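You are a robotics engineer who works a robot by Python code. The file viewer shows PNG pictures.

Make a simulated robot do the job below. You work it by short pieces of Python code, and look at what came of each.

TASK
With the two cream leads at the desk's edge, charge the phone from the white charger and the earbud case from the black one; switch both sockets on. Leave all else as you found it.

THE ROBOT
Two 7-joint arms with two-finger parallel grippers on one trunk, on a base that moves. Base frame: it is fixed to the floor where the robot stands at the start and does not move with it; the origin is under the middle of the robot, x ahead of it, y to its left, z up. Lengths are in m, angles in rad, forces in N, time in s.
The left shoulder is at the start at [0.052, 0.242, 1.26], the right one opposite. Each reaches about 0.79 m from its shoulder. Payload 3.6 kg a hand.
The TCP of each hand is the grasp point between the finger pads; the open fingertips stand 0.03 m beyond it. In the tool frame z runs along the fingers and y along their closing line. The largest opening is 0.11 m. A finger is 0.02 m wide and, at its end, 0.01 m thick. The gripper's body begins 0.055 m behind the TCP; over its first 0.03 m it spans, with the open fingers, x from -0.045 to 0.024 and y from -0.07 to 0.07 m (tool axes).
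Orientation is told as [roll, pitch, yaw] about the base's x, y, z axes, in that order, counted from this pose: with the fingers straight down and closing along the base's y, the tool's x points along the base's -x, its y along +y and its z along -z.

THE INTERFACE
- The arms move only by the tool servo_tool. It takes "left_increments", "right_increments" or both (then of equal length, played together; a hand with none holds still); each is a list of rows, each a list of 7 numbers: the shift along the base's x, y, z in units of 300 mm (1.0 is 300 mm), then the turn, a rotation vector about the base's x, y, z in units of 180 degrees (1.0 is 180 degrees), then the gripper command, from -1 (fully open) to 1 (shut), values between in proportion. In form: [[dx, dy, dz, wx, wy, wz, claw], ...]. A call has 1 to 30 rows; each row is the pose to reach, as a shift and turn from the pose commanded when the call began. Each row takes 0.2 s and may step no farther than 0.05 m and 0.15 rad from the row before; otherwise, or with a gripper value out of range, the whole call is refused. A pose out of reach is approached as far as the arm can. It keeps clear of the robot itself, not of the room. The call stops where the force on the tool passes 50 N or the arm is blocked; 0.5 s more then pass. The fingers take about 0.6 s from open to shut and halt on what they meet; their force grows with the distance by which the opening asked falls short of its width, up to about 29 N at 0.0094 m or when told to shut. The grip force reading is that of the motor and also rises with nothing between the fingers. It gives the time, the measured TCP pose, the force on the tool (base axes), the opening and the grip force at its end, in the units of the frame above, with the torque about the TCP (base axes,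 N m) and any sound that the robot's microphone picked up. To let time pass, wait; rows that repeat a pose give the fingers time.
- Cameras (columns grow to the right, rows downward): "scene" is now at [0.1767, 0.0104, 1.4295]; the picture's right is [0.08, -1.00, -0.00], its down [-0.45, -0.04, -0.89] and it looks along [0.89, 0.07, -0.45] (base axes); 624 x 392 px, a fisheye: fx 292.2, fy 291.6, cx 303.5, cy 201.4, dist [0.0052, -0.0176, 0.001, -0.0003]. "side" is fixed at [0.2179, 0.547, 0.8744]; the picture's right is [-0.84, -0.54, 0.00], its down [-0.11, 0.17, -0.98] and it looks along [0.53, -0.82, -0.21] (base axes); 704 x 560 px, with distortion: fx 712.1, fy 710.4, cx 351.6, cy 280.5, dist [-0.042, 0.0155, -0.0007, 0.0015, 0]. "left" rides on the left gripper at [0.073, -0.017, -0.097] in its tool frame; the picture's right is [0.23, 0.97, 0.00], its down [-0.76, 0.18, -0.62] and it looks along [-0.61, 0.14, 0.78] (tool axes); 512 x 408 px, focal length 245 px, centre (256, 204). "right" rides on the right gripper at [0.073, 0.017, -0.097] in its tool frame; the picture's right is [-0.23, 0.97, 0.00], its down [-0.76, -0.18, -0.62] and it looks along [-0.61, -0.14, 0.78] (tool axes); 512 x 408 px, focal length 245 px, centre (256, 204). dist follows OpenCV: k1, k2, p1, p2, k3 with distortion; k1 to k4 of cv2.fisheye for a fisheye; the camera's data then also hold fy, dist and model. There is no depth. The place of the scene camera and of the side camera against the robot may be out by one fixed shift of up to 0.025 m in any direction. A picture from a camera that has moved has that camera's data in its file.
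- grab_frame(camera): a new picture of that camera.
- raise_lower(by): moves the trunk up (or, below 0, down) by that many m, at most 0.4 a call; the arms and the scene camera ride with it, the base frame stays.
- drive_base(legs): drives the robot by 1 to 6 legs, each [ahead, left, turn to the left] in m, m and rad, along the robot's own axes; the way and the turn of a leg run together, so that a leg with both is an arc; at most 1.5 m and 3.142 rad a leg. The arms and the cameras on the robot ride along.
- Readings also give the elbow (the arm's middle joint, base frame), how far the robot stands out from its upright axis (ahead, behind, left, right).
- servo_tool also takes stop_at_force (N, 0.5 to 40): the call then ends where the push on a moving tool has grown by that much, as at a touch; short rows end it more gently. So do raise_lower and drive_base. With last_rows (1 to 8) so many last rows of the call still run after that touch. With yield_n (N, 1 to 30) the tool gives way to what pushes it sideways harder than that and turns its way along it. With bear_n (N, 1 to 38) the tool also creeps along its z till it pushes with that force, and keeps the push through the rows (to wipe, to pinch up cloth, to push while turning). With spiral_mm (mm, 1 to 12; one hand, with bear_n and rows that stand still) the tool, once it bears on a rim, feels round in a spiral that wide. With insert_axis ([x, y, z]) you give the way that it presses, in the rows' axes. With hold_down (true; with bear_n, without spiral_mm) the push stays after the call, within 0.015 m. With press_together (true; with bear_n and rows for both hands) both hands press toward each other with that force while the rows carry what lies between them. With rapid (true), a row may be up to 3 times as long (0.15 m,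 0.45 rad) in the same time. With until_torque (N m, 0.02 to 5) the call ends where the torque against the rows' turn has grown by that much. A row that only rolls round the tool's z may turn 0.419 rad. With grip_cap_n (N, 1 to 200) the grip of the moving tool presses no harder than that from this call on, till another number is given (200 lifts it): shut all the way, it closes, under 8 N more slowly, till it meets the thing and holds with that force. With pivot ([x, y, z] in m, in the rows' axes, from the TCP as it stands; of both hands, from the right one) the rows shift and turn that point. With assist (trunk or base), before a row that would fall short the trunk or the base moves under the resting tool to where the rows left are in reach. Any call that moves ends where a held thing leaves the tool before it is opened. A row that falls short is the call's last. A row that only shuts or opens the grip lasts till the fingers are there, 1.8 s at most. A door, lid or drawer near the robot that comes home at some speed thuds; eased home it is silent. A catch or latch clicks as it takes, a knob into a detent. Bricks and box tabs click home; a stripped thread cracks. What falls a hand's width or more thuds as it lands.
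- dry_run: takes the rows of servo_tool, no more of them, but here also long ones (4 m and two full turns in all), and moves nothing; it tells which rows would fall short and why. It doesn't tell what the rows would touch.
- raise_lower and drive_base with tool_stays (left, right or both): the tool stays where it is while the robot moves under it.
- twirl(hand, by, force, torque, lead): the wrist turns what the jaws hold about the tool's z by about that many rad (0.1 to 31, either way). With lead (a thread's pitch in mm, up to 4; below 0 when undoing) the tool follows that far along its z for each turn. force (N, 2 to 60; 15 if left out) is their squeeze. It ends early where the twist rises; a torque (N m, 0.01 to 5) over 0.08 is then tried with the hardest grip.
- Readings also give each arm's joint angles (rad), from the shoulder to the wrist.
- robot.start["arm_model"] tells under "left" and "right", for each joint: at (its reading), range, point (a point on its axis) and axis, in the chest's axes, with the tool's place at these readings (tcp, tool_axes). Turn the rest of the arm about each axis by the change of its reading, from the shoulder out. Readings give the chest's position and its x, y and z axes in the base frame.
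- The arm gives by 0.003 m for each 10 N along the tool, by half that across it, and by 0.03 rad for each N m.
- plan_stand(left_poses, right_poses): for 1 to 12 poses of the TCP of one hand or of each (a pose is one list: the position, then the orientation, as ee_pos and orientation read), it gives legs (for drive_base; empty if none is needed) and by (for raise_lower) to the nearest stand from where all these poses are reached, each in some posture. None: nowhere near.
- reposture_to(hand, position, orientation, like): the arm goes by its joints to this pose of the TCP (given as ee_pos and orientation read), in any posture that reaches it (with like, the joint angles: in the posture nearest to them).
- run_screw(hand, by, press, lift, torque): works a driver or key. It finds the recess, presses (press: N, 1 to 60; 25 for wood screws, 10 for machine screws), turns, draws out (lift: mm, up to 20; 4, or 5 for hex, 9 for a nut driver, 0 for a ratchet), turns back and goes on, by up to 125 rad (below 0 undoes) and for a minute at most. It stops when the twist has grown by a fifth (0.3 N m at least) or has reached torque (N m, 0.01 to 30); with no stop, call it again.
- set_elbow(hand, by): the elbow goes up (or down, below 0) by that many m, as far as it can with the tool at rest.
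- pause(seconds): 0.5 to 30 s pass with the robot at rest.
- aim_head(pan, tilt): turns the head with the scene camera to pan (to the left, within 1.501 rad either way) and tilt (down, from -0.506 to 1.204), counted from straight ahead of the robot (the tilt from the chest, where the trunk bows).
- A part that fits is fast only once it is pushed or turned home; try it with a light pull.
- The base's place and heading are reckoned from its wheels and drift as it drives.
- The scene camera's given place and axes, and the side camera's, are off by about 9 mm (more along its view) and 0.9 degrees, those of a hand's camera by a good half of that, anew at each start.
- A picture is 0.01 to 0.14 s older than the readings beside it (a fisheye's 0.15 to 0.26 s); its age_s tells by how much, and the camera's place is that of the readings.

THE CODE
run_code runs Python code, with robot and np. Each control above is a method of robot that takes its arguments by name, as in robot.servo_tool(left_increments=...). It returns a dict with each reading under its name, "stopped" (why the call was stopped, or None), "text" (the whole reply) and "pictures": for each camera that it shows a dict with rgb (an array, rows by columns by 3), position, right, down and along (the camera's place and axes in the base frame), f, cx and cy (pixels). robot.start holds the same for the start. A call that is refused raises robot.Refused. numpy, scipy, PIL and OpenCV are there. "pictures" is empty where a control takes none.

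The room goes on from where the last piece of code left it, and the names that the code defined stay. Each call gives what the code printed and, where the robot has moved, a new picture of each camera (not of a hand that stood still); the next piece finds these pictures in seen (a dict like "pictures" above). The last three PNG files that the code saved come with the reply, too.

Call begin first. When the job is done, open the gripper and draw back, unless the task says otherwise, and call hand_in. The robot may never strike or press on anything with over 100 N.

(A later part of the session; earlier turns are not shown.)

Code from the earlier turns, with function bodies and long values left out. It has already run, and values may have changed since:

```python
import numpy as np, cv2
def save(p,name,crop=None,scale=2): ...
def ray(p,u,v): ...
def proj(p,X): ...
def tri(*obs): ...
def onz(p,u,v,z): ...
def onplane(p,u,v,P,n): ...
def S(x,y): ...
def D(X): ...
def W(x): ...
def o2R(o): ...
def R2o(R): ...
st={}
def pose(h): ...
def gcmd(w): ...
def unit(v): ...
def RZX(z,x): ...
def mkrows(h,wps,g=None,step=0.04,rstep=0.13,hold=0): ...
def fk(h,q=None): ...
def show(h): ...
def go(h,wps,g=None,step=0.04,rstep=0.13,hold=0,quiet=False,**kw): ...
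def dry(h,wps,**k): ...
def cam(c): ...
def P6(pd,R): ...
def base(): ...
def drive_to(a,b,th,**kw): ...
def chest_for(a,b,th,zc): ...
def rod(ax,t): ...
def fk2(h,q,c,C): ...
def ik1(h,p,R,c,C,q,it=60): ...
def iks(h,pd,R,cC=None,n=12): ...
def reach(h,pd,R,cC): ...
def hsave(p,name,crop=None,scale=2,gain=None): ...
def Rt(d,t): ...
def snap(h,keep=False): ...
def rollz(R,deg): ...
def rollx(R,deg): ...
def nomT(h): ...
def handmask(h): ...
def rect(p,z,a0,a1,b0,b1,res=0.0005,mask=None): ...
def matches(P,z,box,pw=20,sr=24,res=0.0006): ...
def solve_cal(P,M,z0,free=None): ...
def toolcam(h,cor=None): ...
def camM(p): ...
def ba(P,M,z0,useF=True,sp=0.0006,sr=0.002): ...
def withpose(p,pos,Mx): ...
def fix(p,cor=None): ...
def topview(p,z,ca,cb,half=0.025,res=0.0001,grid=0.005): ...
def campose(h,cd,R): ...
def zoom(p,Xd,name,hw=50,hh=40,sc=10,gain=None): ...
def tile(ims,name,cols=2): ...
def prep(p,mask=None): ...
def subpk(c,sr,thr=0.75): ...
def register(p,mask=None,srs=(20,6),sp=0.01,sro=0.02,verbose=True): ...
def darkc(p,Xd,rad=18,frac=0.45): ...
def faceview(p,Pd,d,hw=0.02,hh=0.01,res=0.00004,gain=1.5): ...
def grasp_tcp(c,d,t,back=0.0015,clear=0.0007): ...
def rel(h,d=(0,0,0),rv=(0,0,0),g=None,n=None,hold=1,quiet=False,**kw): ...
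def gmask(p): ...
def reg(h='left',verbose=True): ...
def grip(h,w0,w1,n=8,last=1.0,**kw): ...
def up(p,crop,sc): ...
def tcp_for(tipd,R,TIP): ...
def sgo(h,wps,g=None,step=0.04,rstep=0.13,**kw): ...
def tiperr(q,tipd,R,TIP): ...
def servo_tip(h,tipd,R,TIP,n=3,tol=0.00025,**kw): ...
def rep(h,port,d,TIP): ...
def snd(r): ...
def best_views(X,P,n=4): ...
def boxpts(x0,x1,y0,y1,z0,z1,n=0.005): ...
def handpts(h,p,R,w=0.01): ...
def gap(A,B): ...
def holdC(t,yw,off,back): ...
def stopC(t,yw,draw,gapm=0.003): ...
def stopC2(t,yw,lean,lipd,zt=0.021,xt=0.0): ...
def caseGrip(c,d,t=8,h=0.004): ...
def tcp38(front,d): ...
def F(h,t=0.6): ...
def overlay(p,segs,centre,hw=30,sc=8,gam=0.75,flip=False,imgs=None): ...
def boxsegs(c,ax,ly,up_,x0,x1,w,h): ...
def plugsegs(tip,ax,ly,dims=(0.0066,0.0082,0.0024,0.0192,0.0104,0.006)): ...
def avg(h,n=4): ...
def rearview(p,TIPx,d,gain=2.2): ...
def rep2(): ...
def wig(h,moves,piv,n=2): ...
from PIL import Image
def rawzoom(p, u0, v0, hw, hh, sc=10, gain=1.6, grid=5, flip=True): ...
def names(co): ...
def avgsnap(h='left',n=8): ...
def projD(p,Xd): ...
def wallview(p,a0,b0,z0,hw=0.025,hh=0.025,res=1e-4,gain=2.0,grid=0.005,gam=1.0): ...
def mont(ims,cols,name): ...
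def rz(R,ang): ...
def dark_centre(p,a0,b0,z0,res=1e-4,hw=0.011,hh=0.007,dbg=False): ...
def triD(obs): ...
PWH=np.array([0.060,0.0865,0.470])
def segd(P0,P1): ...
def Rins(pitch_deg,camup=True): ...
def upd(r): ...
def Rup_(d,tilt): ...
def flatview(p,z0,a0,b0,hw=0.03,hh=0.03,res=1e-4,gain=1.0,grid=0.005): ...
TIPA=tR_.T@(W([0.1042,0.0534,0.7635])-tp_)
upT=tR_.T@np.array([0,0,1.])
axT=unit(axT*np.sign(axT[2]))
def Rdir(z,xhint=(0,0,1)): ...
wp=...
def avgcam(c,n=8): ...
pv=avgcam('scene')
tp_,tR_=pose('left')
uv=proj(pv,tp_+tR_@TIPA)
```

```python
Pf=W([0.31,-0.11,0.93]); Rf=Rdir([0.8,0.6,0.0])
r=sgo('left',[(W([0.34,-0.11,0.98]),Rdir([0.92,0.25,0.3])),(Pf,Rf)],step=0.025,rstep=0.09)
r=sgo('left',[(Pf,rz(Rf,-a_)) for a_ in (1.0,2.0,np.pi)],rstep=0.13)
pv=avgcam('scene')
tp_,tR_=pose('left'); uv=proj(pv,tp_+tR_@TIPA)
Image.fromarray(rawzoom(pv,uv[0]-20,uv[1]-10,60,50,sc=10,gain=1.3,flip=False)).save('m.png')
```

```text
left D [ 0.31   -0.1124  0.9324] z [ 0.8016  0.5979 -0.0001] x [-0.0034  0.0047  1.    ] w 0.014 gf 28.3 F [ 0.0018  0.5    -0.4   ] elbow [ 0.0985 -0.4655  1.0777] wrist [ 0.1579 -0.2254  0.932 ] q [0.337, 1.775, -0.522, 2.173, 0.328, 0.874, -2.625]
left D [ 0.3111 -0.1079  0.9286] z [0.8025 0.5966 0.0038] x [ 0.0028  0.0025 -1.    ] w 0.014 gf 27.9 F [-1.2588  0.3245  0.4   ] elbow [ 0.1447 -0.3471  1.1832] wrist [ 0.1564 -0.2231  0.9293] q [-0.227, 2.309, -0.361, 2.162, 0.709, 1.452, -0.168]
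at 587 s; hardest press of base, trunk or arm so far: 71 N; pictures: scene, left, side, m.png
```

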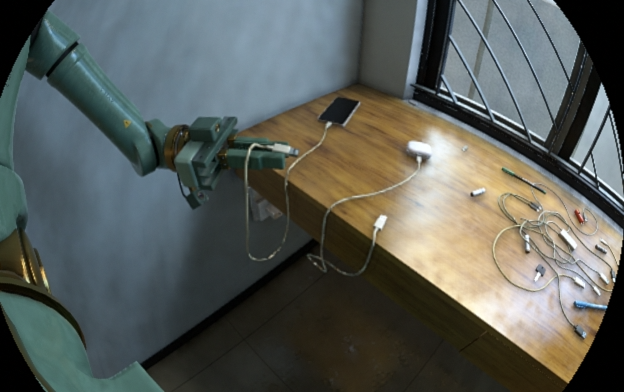

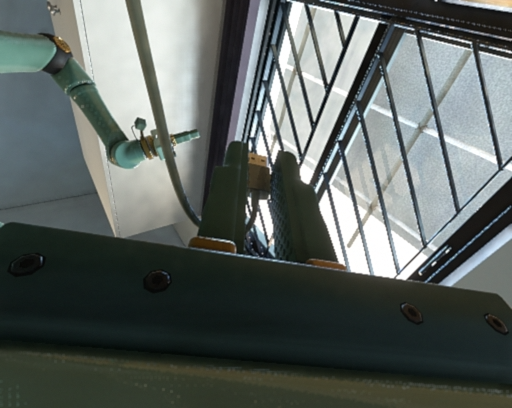

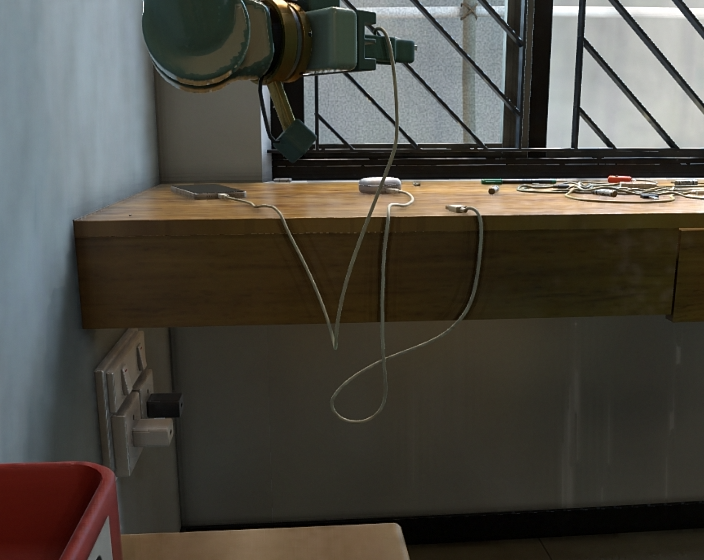

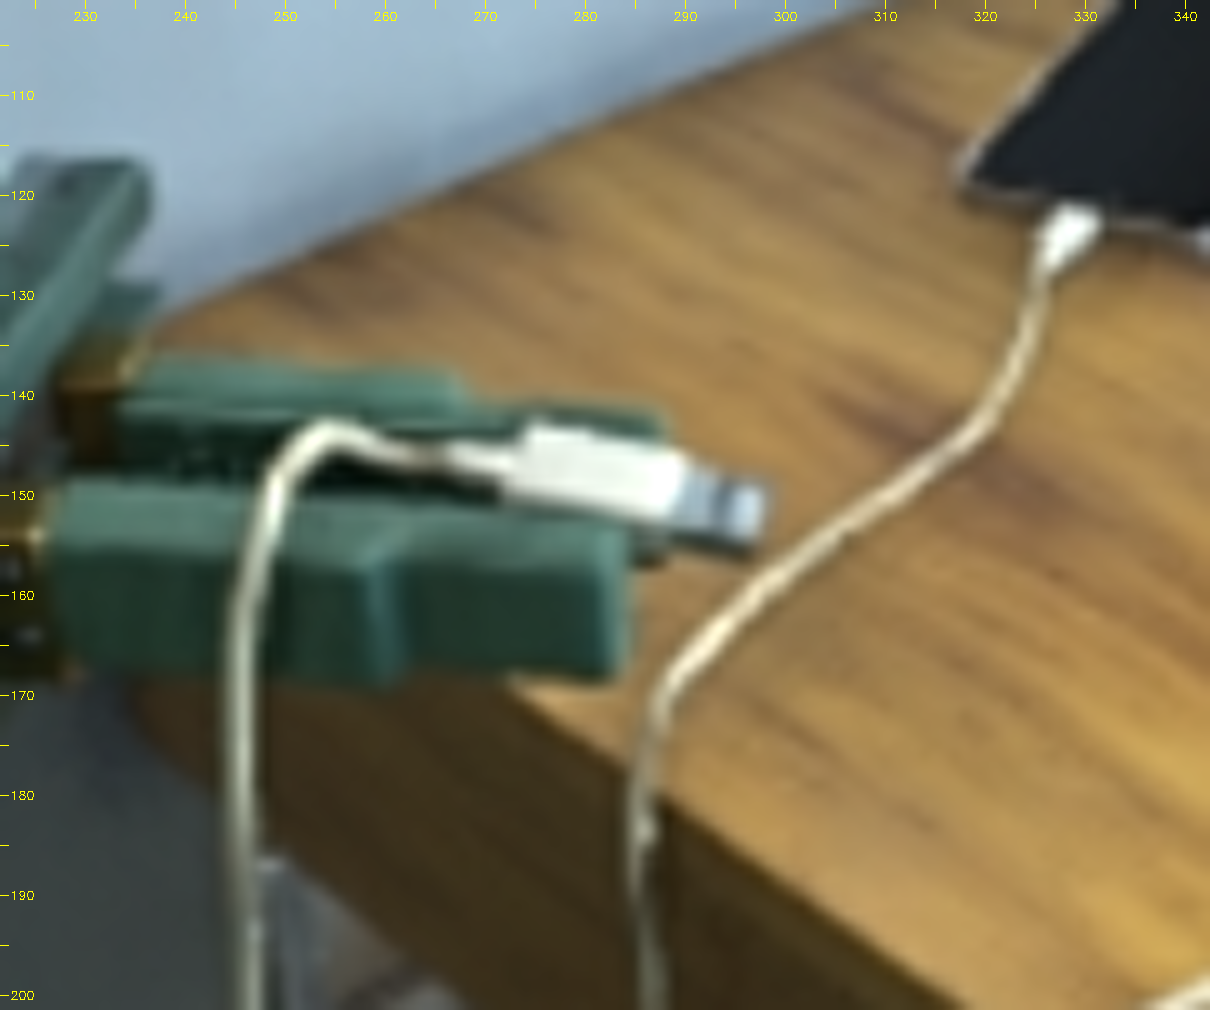

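```python
def Rdn(z): return Rdir(z,(0,0,-1))
r=robot.set_elbow(hand='left',by=-0.10); upd(r); show('left')
r=sgo('left',[(W([0.28,-0.12,0.83]),Rdn([0.65,0.76,0]))],step=0.025,rstep=0.09)
r=drive_to(0.66,-0.41,-1.0,tool_stays='left'); print(r['stopped']); show('left'); show('right'); base()
```

```text
left D [ 0.3111 -0.1086  0.9287] z [0.8025 0.5966 0.0038] x [ 0.0013  0.0046 -1.    ] w 0.014 gf 28.1 F [-0.2819 -0.539   0.    ] elbow [ 0.0988 -0.4518  1.0933] wrist [ 0.1567 -0.2239  0.9296] q [0.176, 1.831, -0.405, 2.166, 0.407, 0.927, 0.405]
left D [ 0.2801 -0.1191  0.8313] z [ 0.6513  0.7588 -0.0024] x [-0.0026 -0.0009 -1.    ] w 0.014 gf 27.7 F [ 0.3032  0.8989 -0.5   ] elbow [ 0.0948 -0.4689  1.027 ] wrist [ 0.1552 -0.2648  0.8331] q [0.161, 1.634, -0.63, 2.08, 0.529, 0.873, 0.084]
base D [ 0.658  -0.4083] head [0.0663 0.9978] th -0.99 out [0.617, 0.321, 0.603, 0.596] chest [ 0.6682 -0.295   1.0354]
None
left D [ 0.2764 -0.122   0.8318] z [ 0.649   0.7608 -0.0044] x [-0.0043 -0.0022 -1.    ] w 0.014 gf 28.2 F [-0.383  -0.8386 -0.8   ] elbow [ 0.129  -0.2307  1.1182] wrist [ 0.1541 -0.2659  0.8325] q [0.201, 1.955, -1.571, 2.15, 0.328, 1.874, -0.827]
right D [1.0637 0.1502 1.2059] z [ 0.075   0.9425 -0.3257] x [-0.0252 -0.3248 -0.9455] w 0.0 gf 23.1 F [ 0.1791 -0.2606 -0.3   ] elbow [ 1.2022 -0.1775  1.0691] wrist [ 1.0487 -0.0288  1.2692] q [2.068, 1.183, -0.911, 1.963, -2.543, 1.663, -2.941]
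base D [ 0.658  -0.4083] head [0.0663 0.9978] th -0.99 out [0.617, 0.321, 0.603, 0.596] chest [ 0.6682 -0.295   1.0354]
at 595 s; hardest press of base, trunk or arm so far: 71 N; pictures: scene, right, left, side
```

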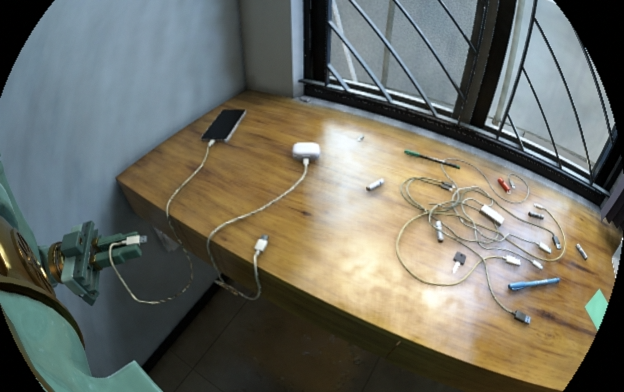

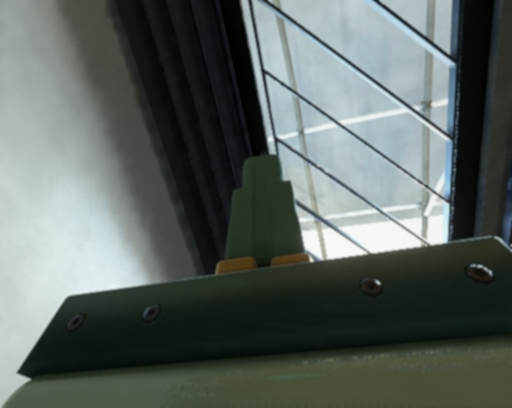

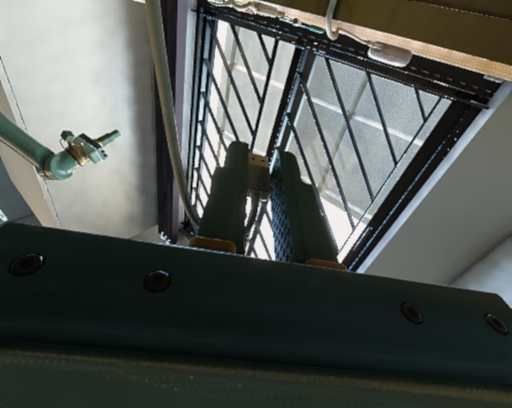

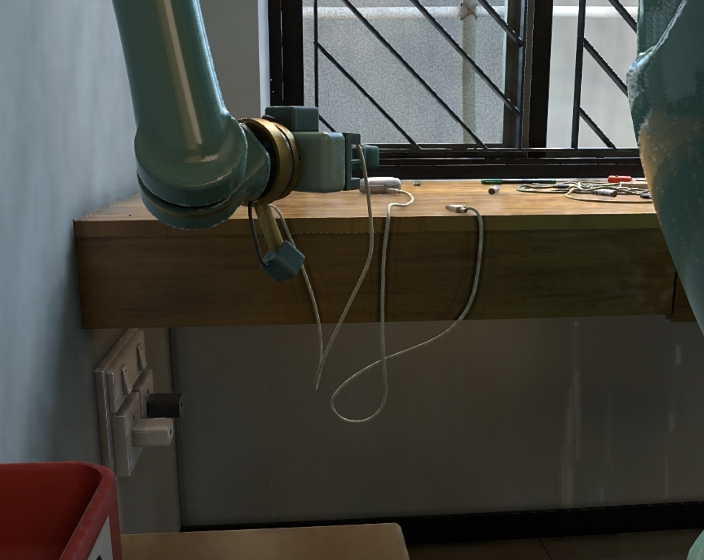

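```python
r=sgo('left',[(W([0.31,-0.10,0.83]),Rdn([0.9,0.42,0]))],step=0.025,rstep=0.09)
el=D(st['left_elbow']); 
if el[1]<-0.25:
    r=robot.set_elbow(hand='left',by=-0.06); upd(r); show('left')
```

```text
left D [ 0.3111 -0.098   0.8279] z [ 0.9054  0.4246 -0.0009] x [ 0.0008 -0.0037 -1.    ] w 0.014 gf 28.1 F [-0.1809 -0.2394 -0.5   ] elbow [ 0.1304 -0.216   1.1158] wrist [ 0.1396 -0.179   0.8292] q [0.159, 1.948, -1.251, 2.056, 0.115, 1.681, -0.459]
at 596 s; hardest press of base, trunk or arm so far: 71 N; pictures: scene, left, side
```

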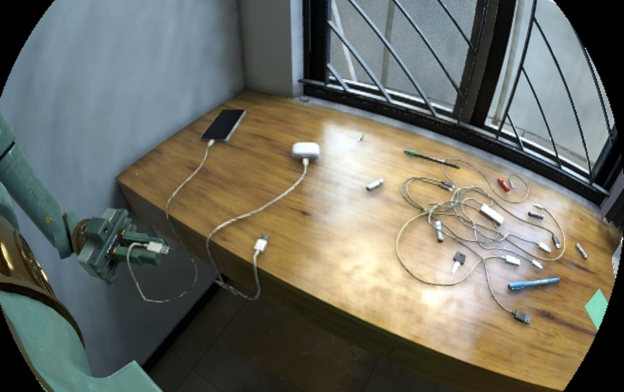

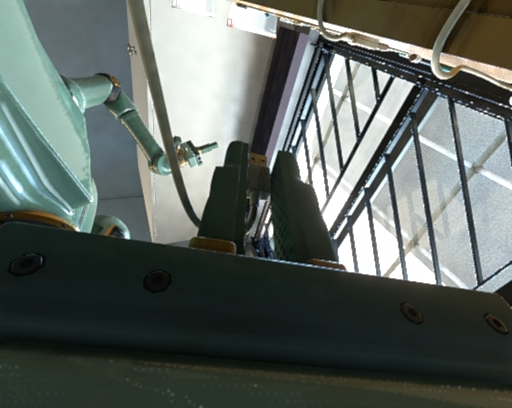

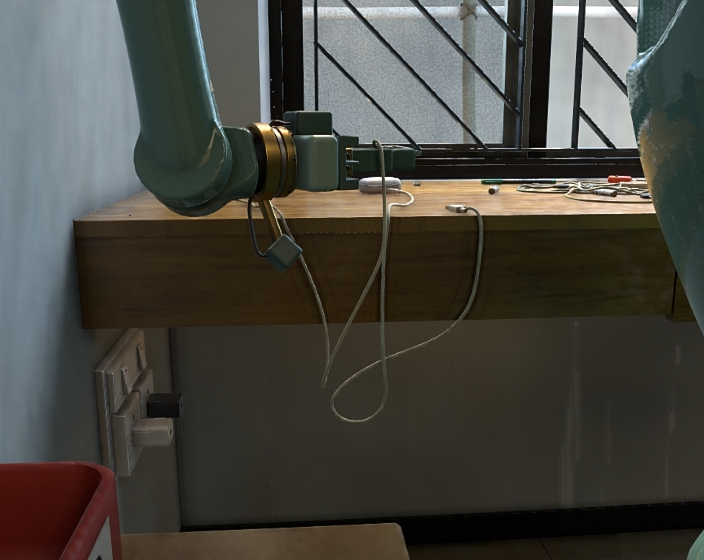

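```python
for by_ in (-0.04,-0.08,-0.06):
    b_old=D(st['left_elbow'])[1]
    r=robot.set_elbow(hand='left',by=by_); upd(r); show('left')
    if D(st['left_elbow'])[1]>b_old+0.005: break
```

```text
left D [ 0.3119 -0.1005  0.8283] z [ 0.9054  0.4246 -0.0003] x [ 0.0005 -0.0017 -1.    ] w 0.014 gf 27.9 F [-0.9841 -1.1365  0.2   ] elbow [ 0.1274 -0.3234  1.0774] wrist [ 0.1404 -0.1802  0.8289] q [1.237, 1.965, -1.995, 2.053, -0.113, 1.436, 0.024]
left D [ 0.3109 -0.0988  0.8278] z [ 0.9058  0.4237 -0.0018] x [-0.0002 -0.0038 -1.    ] w 0.014 gf 27.7 F [ 0.3032  0.8989 -0.5   ] elbow [ 0.1575 -0.4131  0.9982] wrist [ 0.1399 -0.1798  0.829 ] q [1.96, 2.22, -2.334, 2.053, -0.531, 1.388, 0.536]
left D [ 0.311  -0.0987  0.8279] z [ 0.9054  0.4246 -0.0011] x [ 0.0005 -0.0038 -1.    ] w 0.014 gf 28.2 F [-0.8386  0.383   0.4   ] elbow [ 0.1922 -0.4446  0.9365] wrist [ 0.1394 -0.1807  0.83  ] q [2.232, 2.41, -2.344, 2.061, -0.817, 1.484, 0.796]
at 601 s; hardest press of base, trunk or arm so far: 71 N; pictures: scene, left, side
```

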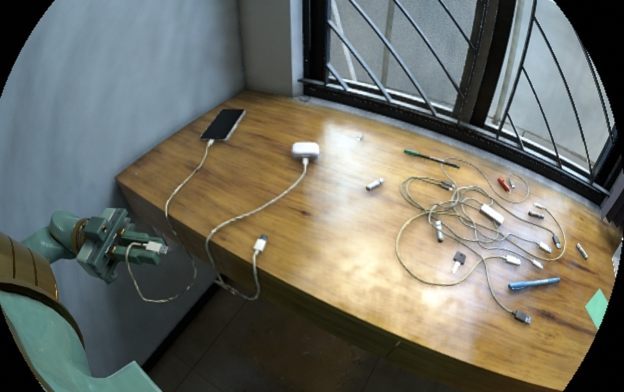

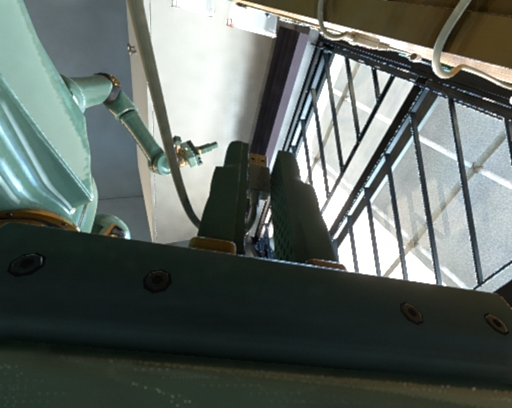

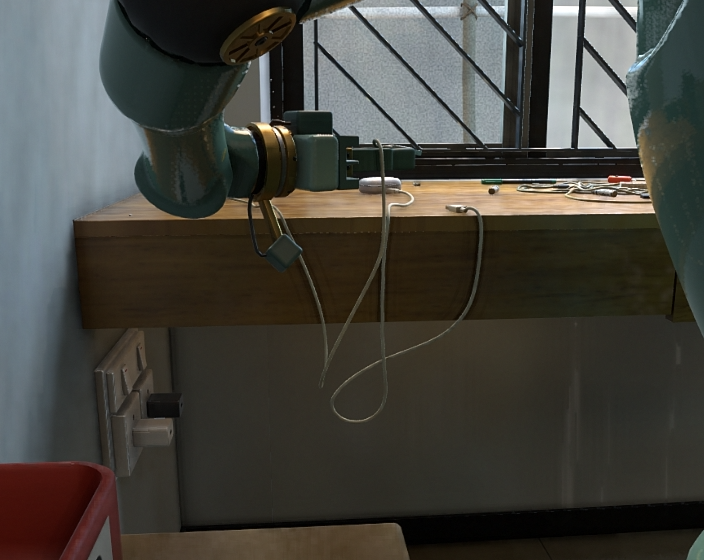

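```python
r=robot.set_elbow(hand='left',by=0.165); upd(r); show('left')
for z_ in (0.77,0.71,0.65):
    r=sgo('left',[(W([0.32,-0.105,z_]),Rdn([0.9,0.42,0]))],step=0.02)
```

```text
left D [ 0.3107 -0.0989  0.828 ] z [0.9045 0.4264 0.0002] x [ 0.0009 -0.0015 -1.    ] w 0.014 gf 28.0 F [-1.7588  0.3263  0.7   ] elbow [ 0.1196 -0.2887  1.0979] wrist [ 0.139  -0.1801  0.8303] q [0.897, 1.932, -1.765, 2.056, -0.017, 1.499, -0.138]
left D [ 0.3198 -0.1048  0.772 ] z [ 0.9045  0.4264 -0.0006] x [ 0.0002 -0.0018 -1.    ] w 0.014 gf 27.8 F [ 0.9184 -0.4433  0.    ] elbow [ 0.1138 -0.2643  1.0524] wrist [ 0.1479 -0.1862  0.7728] q [0.876, 1.752, -1.861, 1.941, 0.021, 1.501, -0.283]
left D [ 0.3195 -0.1065  0.709 ] z [0.905  0.4253 0.0011] x [-0.001   0.0047 -1.    ] w 0.014 gf 27.9 F [-0.3404 -0.1188  0.5   ] elbow [ 0.1174 -0.2332  0.9937] wrist [ 0.1469 -0.1869  0.7102] q [0.824, 1.546, -1.911, 1.738, 0.054, 1.583, -0.426]
left D [ 0.3203 -0.1024  0.6488] z [0.9084 0.4181 0.0018] x [-0.0007  0.0058 -1.    ] w 0.014 gf 27.6 F [ 0.6791 -0.2624 -0.1   ] elbow [ 0.1315 -0.2085  0.937 ] wrist [ 0.1472 -0.1827  0.6502] q [0.75, 1.344, -1.909, 1.501, 0.068, 1.682, -0.506]
at 608 s; hardest press of base, trunk or arm so far: 71 N; pictures: scene, left, side
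```

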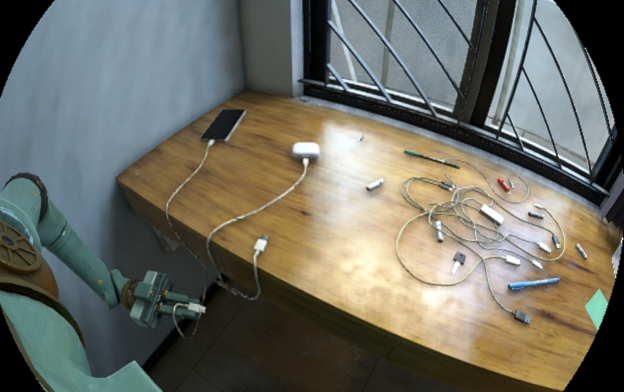

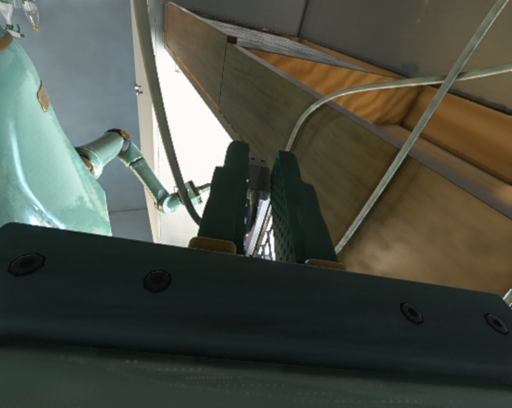

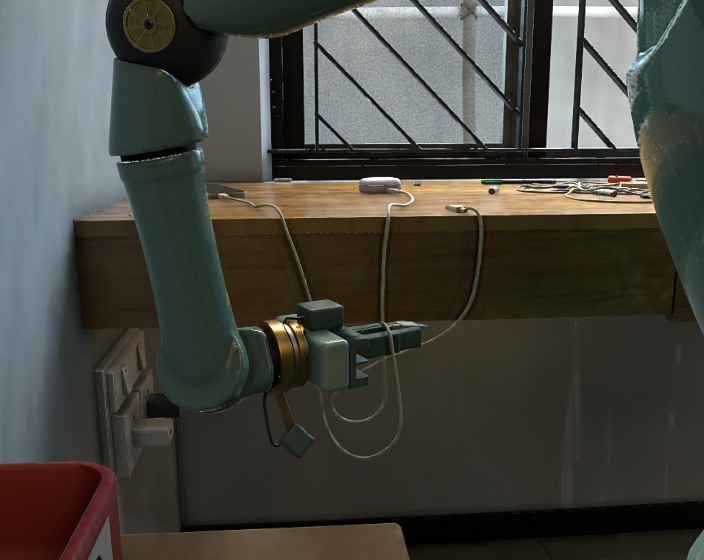

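```python
for by_ in (-0.03,-0.06):
    b_old=D(st['left_elbow'])[1]
    r=robot.set_elbow(hand='left',by=by_); upd(r); show('left')
    if D(st['left_elbow'])[1]>b_old+0.005: break
wp=[(W([0.29,-0.10,0.61]),Rdn([0.5,0.87,0])),(W([0.26,-0.10,0.58]),Rdn([0.0,1,0]))]
_=dry('left',wp)
```

```text
left D [ 0.32   -0.1021  0.6487] z [0.9088 0.4173 0.0003] x [ 0.0018 -0.0033 -1.    ] w 0.014 gf 27.7 F [-0.4805 -0.1383  0.3   ] elbow [ 0.1382 -0.2984  0.917 ] wrist [ 0.1478 -0.1831  0.6487] q [-0.368, 1.189, -0.426, 1.506, -0.326, 1.513, -0.068]
left D [ 0.32   -0.1021  0.6486] z [0.9096 0.4155 0.0005] x [ 0.002  -0.0032 -1.    ] w 0.014 gf 27.7 F [-0.2004 -0.0993  0.2   ] elbow [ 0.2014 -0.382   0.8506] wrist [ 0.1466 -0.183   0.6492] q [-0.464, 0.759, 0.162, 1.503, -0.97, 1.627, 0.358]
every row is in reach
at 612 s; hardest press of base, trunk or arm so far: 71 N; pictures: scene, left, side
```

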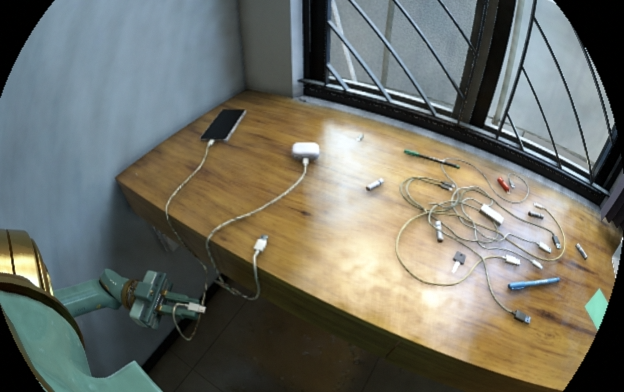

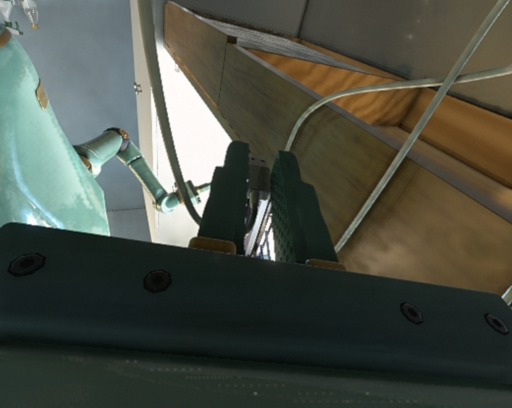

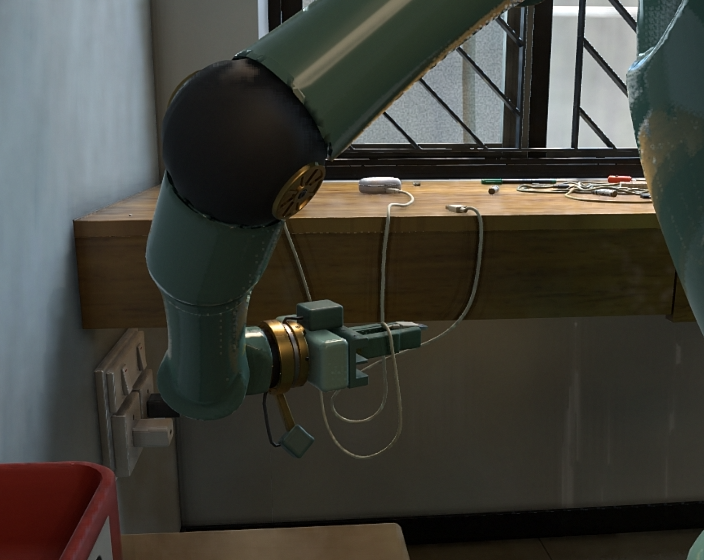

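```python
r=sgo('left',wp[:1],step=0.025,rstep=0.09)
r=sgo('left',wp[1:],step=0.025,rstep=0.09)
r=sgo('left',[(W([0.22,-0.10,0.57]),Rdn([-0.5,0.87,0.05]))],step=0.025,rstep=0.09)
```

```text
left D [ 0.2891 -0.1012  0.6105] z [0.4982 0.8671 0.0033] x [-0.0014  0.0046 -1.    ] w 0.014 gf 28.1 F [-0.3209 -0.2588 -0.2   ] elbow [ 0.287  -0.448   0.8185] wrist [ 0.1953 -0.2662  0.6107] q [-0.518, 0.389, 0.33, 1.504, -0.745, 1.281, 0.365]
left D [ 0.2623 -0.0994  0.5801] z [ 0.0013  1.     -0.0017] x [ 0.0022 -0.0017 -1.    ] w 0.014 gf 27.4 F [-0.1578  0.6206 -0.2   ] elbow [ 0.3848 -0.4515  0.7836] wrist [ 0.2601 -0.2904  0.5809] q [-0.435, 0.051, 0.485, 1.499, -0.607, 1.026, 0.316]
left D [ 0.219  -0.1033  0.5705] z [-0.4986  0.8658  0.0438] x [-0.023   0.0372 -0.999 ] w 0.014 gf 27.9 F [ 0.5585 -0.422  -0.6   ] elbow [ 0.4285 -0.4326  0.7661] wrist [ 0.3134 -0.2671  0.5613] q [-0.347, -0.089, 0.485, 1.497, 0.007, 0.857, -0.173]
at 618 s; hardest press of base, trunk or arm so far: 71 N; pictures: scene, left, side
```

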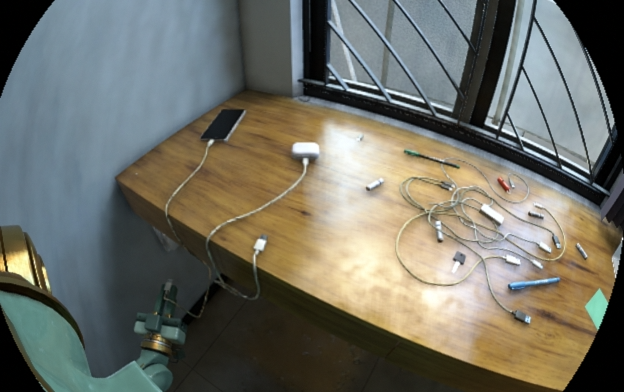

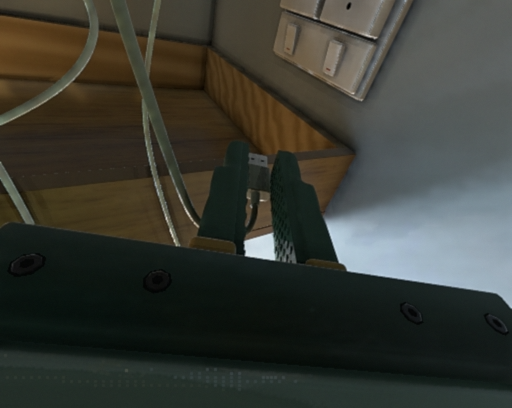

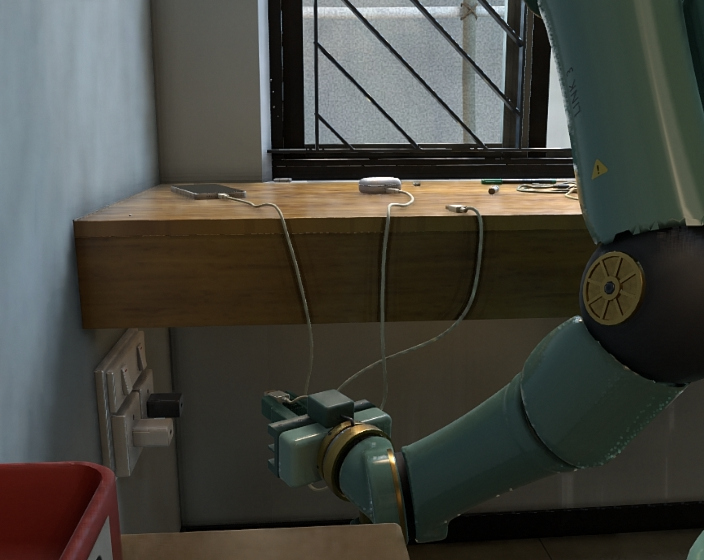

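```python
r=robot.set_elbow(hand='left',by=0.03); upd(r); show('left')
if st['left_joint angles'][1]>0.2:
    r=robot.raise_lower(by=-0.07); upd(r); print(r['stopped']); show('left'); base()
```

```text
left D [ 0.2189 -0.1008  0.5712] z [-0.4977  0.8663  0.0437] x [-0.0235  0.0369 -0.999 ] w 0.014 gf 27.7 F [-0.3812 -0.3386 -1.    ] elbow [ 0.3255 -0.4389  0.7935] wrist [ 0.3138 -0.2658  0.5625] q [-0.445, 0.291, 0.033, 1.494, 0.66, 1.147, -0.723]
None
left D [ 0.2187 -0.0997  0.5005] z [-0.5044  0.8621  0.0487] x [-0.0274  0.0404 -0.9988] w 0.014 gf 27.6 F [ 0.3812  0.3386 -0.3   ] elbow [ 0.3705 -0.4291  0.7231] wrist [ 0.3148 -0.2648  0.4915] q [-0.391, 0.129, 0.213, 1.492, 0.41, 1.068, -0.511]
base D [ 0.6579 -0.4083] head [0.0663 0.9978] th -0.99 out [0.616, 0.321, 0.492, 0.603] chest [ 0.6699 -0.2624  0.9644]
at 620 s; hardest press of base, trunk or arm so far: 71 N; pictures: scene, right, left, side
```

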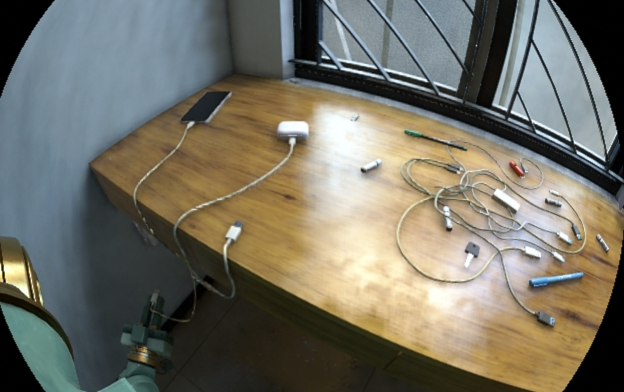

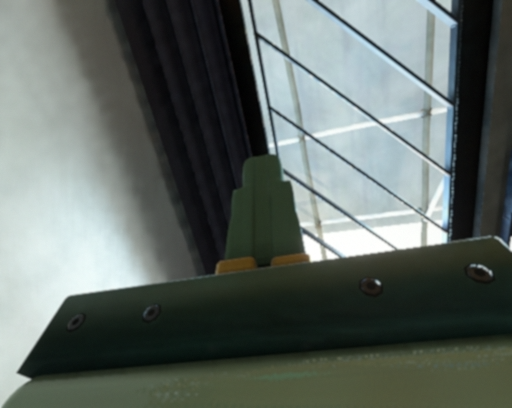

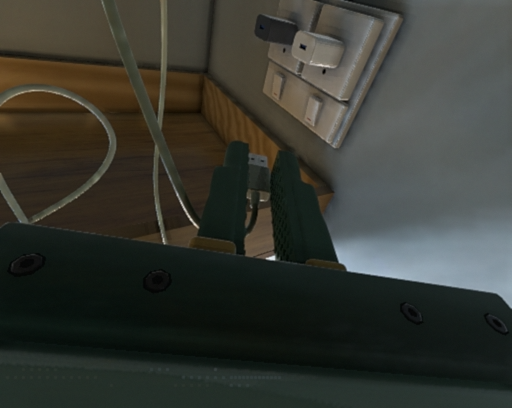

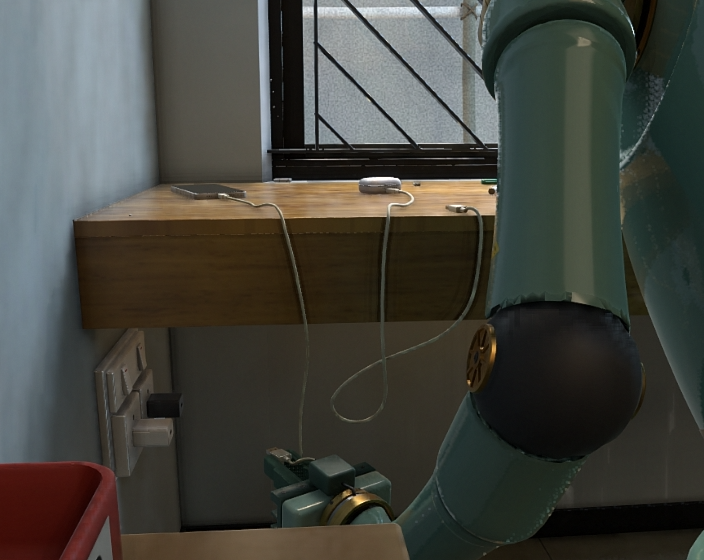

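```python
r=robot.set_elbow(hand='left',by=0.025); upd(r); show('left')
if st['left_joint angles'][1]>0.25:
    r=robot.raise_lower(by=-0.07); upd(r); print(r['stopped']); show('left'); show('right'); base()
```

```text
left D [ 0.2189 -0.0999  0.5005] z [-0.5053  0.8616  0.0487] x [-0.0272  0.0405 -0.9988] w 0.014 gf 28.2 F [0.961  0.2765 0.2   ] elbow [ 0.2761 -0.4029  0.7431] wrist [ 0.3147 -0.266   0.491 ] q [-0.394, 0.492, -0.213, 1.497, 0.803, 1.463, -0.901]
None
left D [ 0.2187 -0.0997  0.4307] z [-0.5045  0.8621  0.0476] x [-0.0275  0.0391 -0.9989] w 0.014 gf 27.9 F [ 0.5    -0.0018 -0.8   ] elbow [ 0.3403 -0.4055  0.674 ] wrist [ 0.3139 -0.2648  0.4226] q [-0.363, 0.248, 0.073, 1.475, 0.522, 1.26, -0.628]
right D [1.0608 0.1498 1.0665] z [ 0.0809  0.943  -0.3229] x [-0.0259 -0.3219 -0.9464] w 0.0 gf 22.8 F [-0.3245 -1.2588 -0.5   ] elbow [ 1.2144 -0.1468  0.9251] wrist [ 1.0468 -0.0297  1.1305] q [2.272, 1.293, -0.78, 2.136, -2.494, 1.812, -2.957]
base D [ 0.6579 -0.4083] head [0.0663 0.9978] th -0.99 out [0.616, 0.321, 0.492, 0.609] chest [ 0.6714 -0.2278  0.8962]
at 623 s; hardest press of base, trunk or arm so far: 71 N; pictures: scene, right, left, side
```

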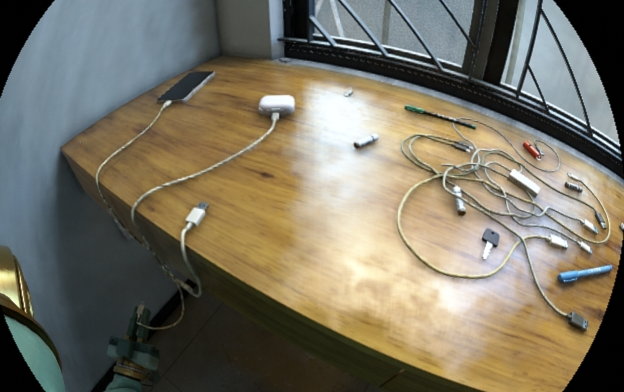

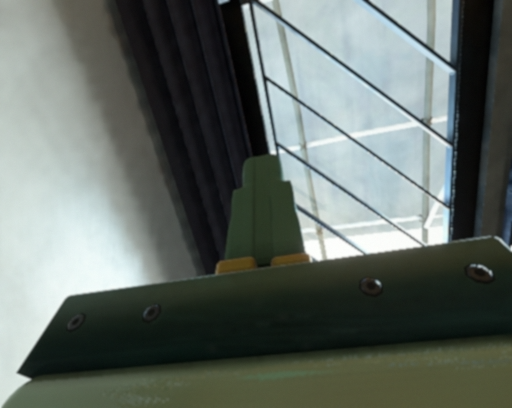

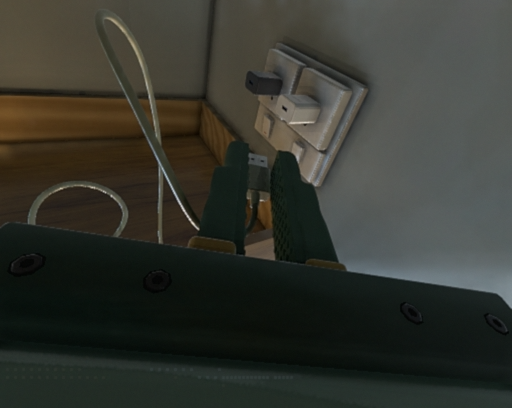

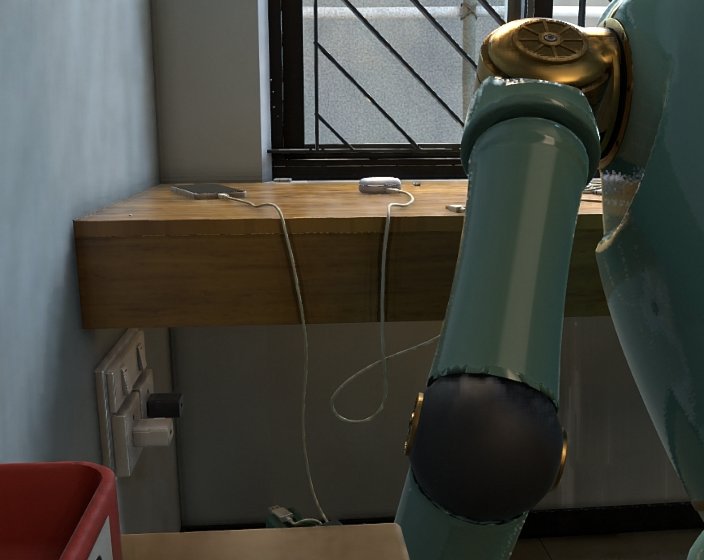

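```python
r=sgo('left',[(W([0.33,-0.09,0.425]),Rdn([-0.2,0.97,0.06]))],step=0.025,rstep=0.09)
r=sgo('left',[(W([0.335,-0.01,0.425]),Rdn([-0.25,0.96,0.08]))],step=0.02,rstep=0.09)
```

```text
left D [ 0.3298 -0.0915  0.426 ] z [-0.1941  0.9793  0.0578] x [-0.0108  0.0567 -0.9983] w 0.014 gf 28.0 F [ 0.0567 -0.9202 -0.4   ] elbow [ 0.3364 -0.4062  0.6722] wrist [ 0.3657 -0.2771  0.4164] q [-0.363, 0.264, -0.117, 1.485, 0.25, 1.311, -0.621]
left D [ 0.336  -0.0098  0.4214] z [-0.2532  0.9641  0.0807] x [-0.0178  0.0787 -0.9967] w 0.014 gf 27.8 F [-0.3599  0.0213  0.5   ] elbow [ 0.3591 -0.371   0.638 ] wrist [ 0.3827 -0.1931  0.4084] q [-0.188, 0.208, -0.086, 1.492, 0.354, 1.131, -0.656]
at 626 s; hardest press of base, trunk or arm so far: 71 N; pictures: scene, left, side
```

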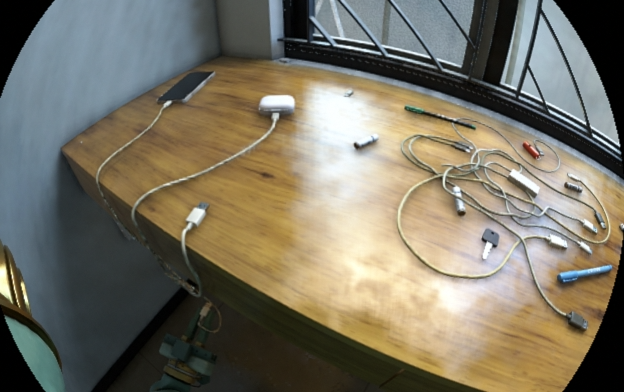

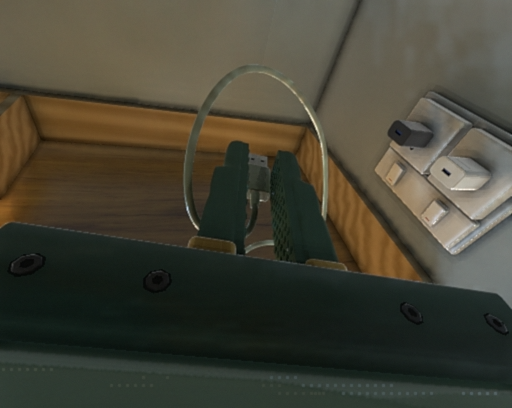

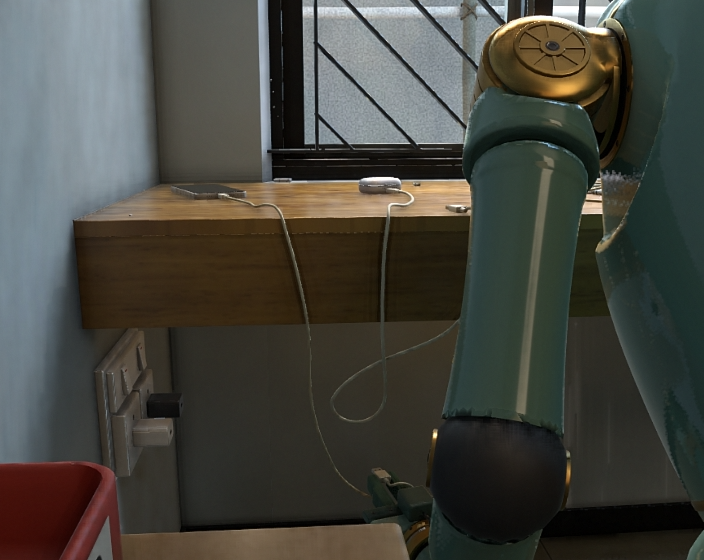

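```python
r=sgo('left',[(W([0.30,0.06,0.425]),Rdn([-0.5,0.86,0.09]))],step=0.02,rstep=0.09)
r=sgo('left',[(W([0.23,0.09,0.435]),Rdn([-0.82,0.56,0.11]))],step=0.02,rstep=0.09)
```

```text
left D [0.3015 0.0601 0.4278] z [-0.5023  0.8599  0.0907] x [-0.0456  0.0784 -0.9959] w 0.014 gf 27.9 F [-0.1011 -0.2996 -0.7   ] elbow [ 0.4076 -0.324   0.6003] wrist [ 0.3946 -0.1038  0.4125] q [0.009, 0.049, 0.079, 1.473, 0.525, 0.983, -0.81]
left D [0.2287 0.0922 0.4336] z [-0.8184  0.564   0.1105] x [-0.0938  0.0585 -0.9939] w 0.014 gf 27.7 F [-0.0018 -0.5    -0.5   ] elbow [ 0.4505 -0.2422  0.575 ] wrist [ 0.3841 -0.0148  0.4124] q [0.286, -0.108, 0.354, 1.332, 0.623, 1.045, -1.061]
at 629 s; hardest press of base, trunk or arm so far: 71 N; pictures: scene, left, side
```

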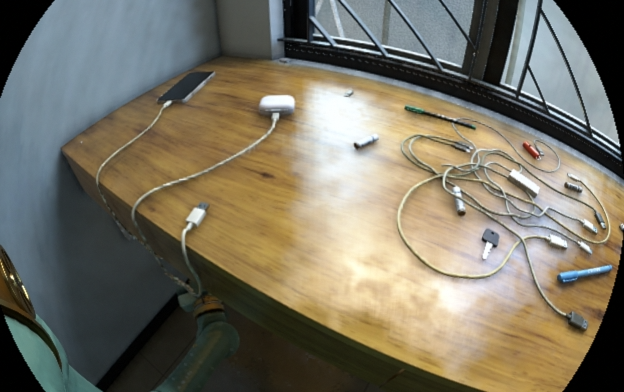

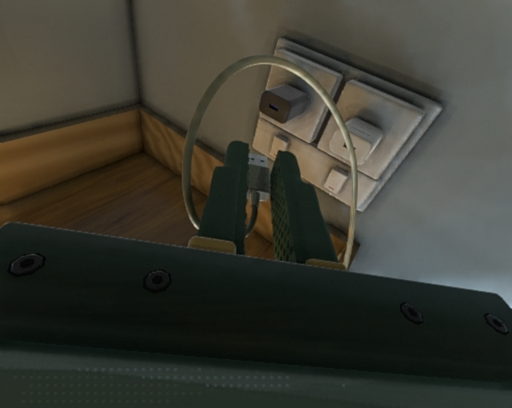

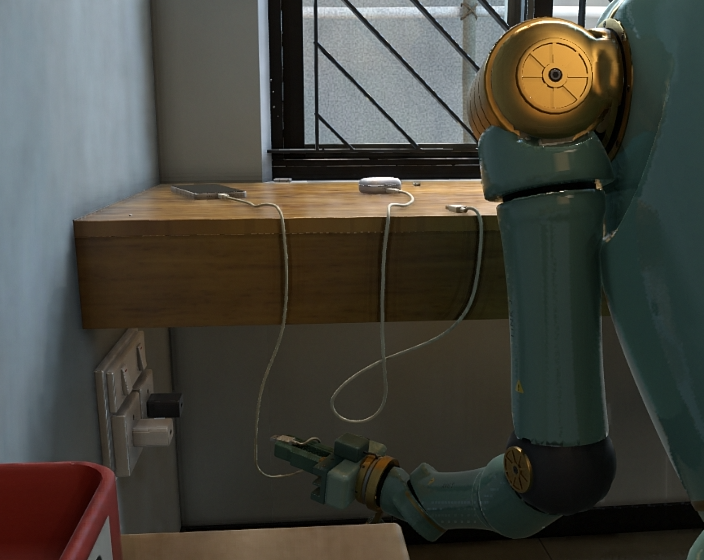

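```python
def Rplug(axT,upT,axD=(-1,0,0),upD=(0,0,-1)):
    A=np.stack([axT,upT,np.cross(axT,upT)],1)
    d1=W(np.array(axD,float))-W([0,0,0]); d2=W(np.array(upD,float))-W([0,0,0])
    B=np.stack([d1,d2,np.cross(d1,d2)],1)
    U,_,Vt=np.linalg.svd(B@np.linalg.inv(A)); return U@Vt
RiA=Rplug(axT,upT)
def tcp_for(tipD,R,TIP): return W(tipD)-R@TIP
r=sgo('left',[(tcp_for(PWH+[0.045,0,-0.01],RiA,TIPA),RiA)],step=0.02,rstep=0.08,hold=2)
VI=[fix(avgsnap(n=8))]
hsave(dict(VI[-1],rgb=VI[-1]['rgb'].astype(np.uint8)),'l.png')
mont([wallview(VI[-1],0.060,0.0865,0.47,hw=0.035,hh=0.035,res=1.1e-4,gain=1.8),wallview(VI[-1],0.060,0.181,0.47,hw=0.035,hh=0.035,res=1.1e-4,gain=3)],2,'m.png')
```

```text
left D [0.1482 0.0841 0.4489] z [-0.9896 -0.0092  0.1433] x [-0.1433  0.0009 -0.9897] w 0.014 gf 28.4 F [-0.3812 -0.3386 -0.4   ] elbow [ 0.4491 -0.126   0.5797] wrist [0.3368 0.0859 0.4224] q [0.672, -0.11, 0.691, 1.045, 0.585, 1.412, -1.384]
at 631 s; hardest press of base, trunk or arm so far: 71 N; pictures: scene, left, side, l.png, m.png
```

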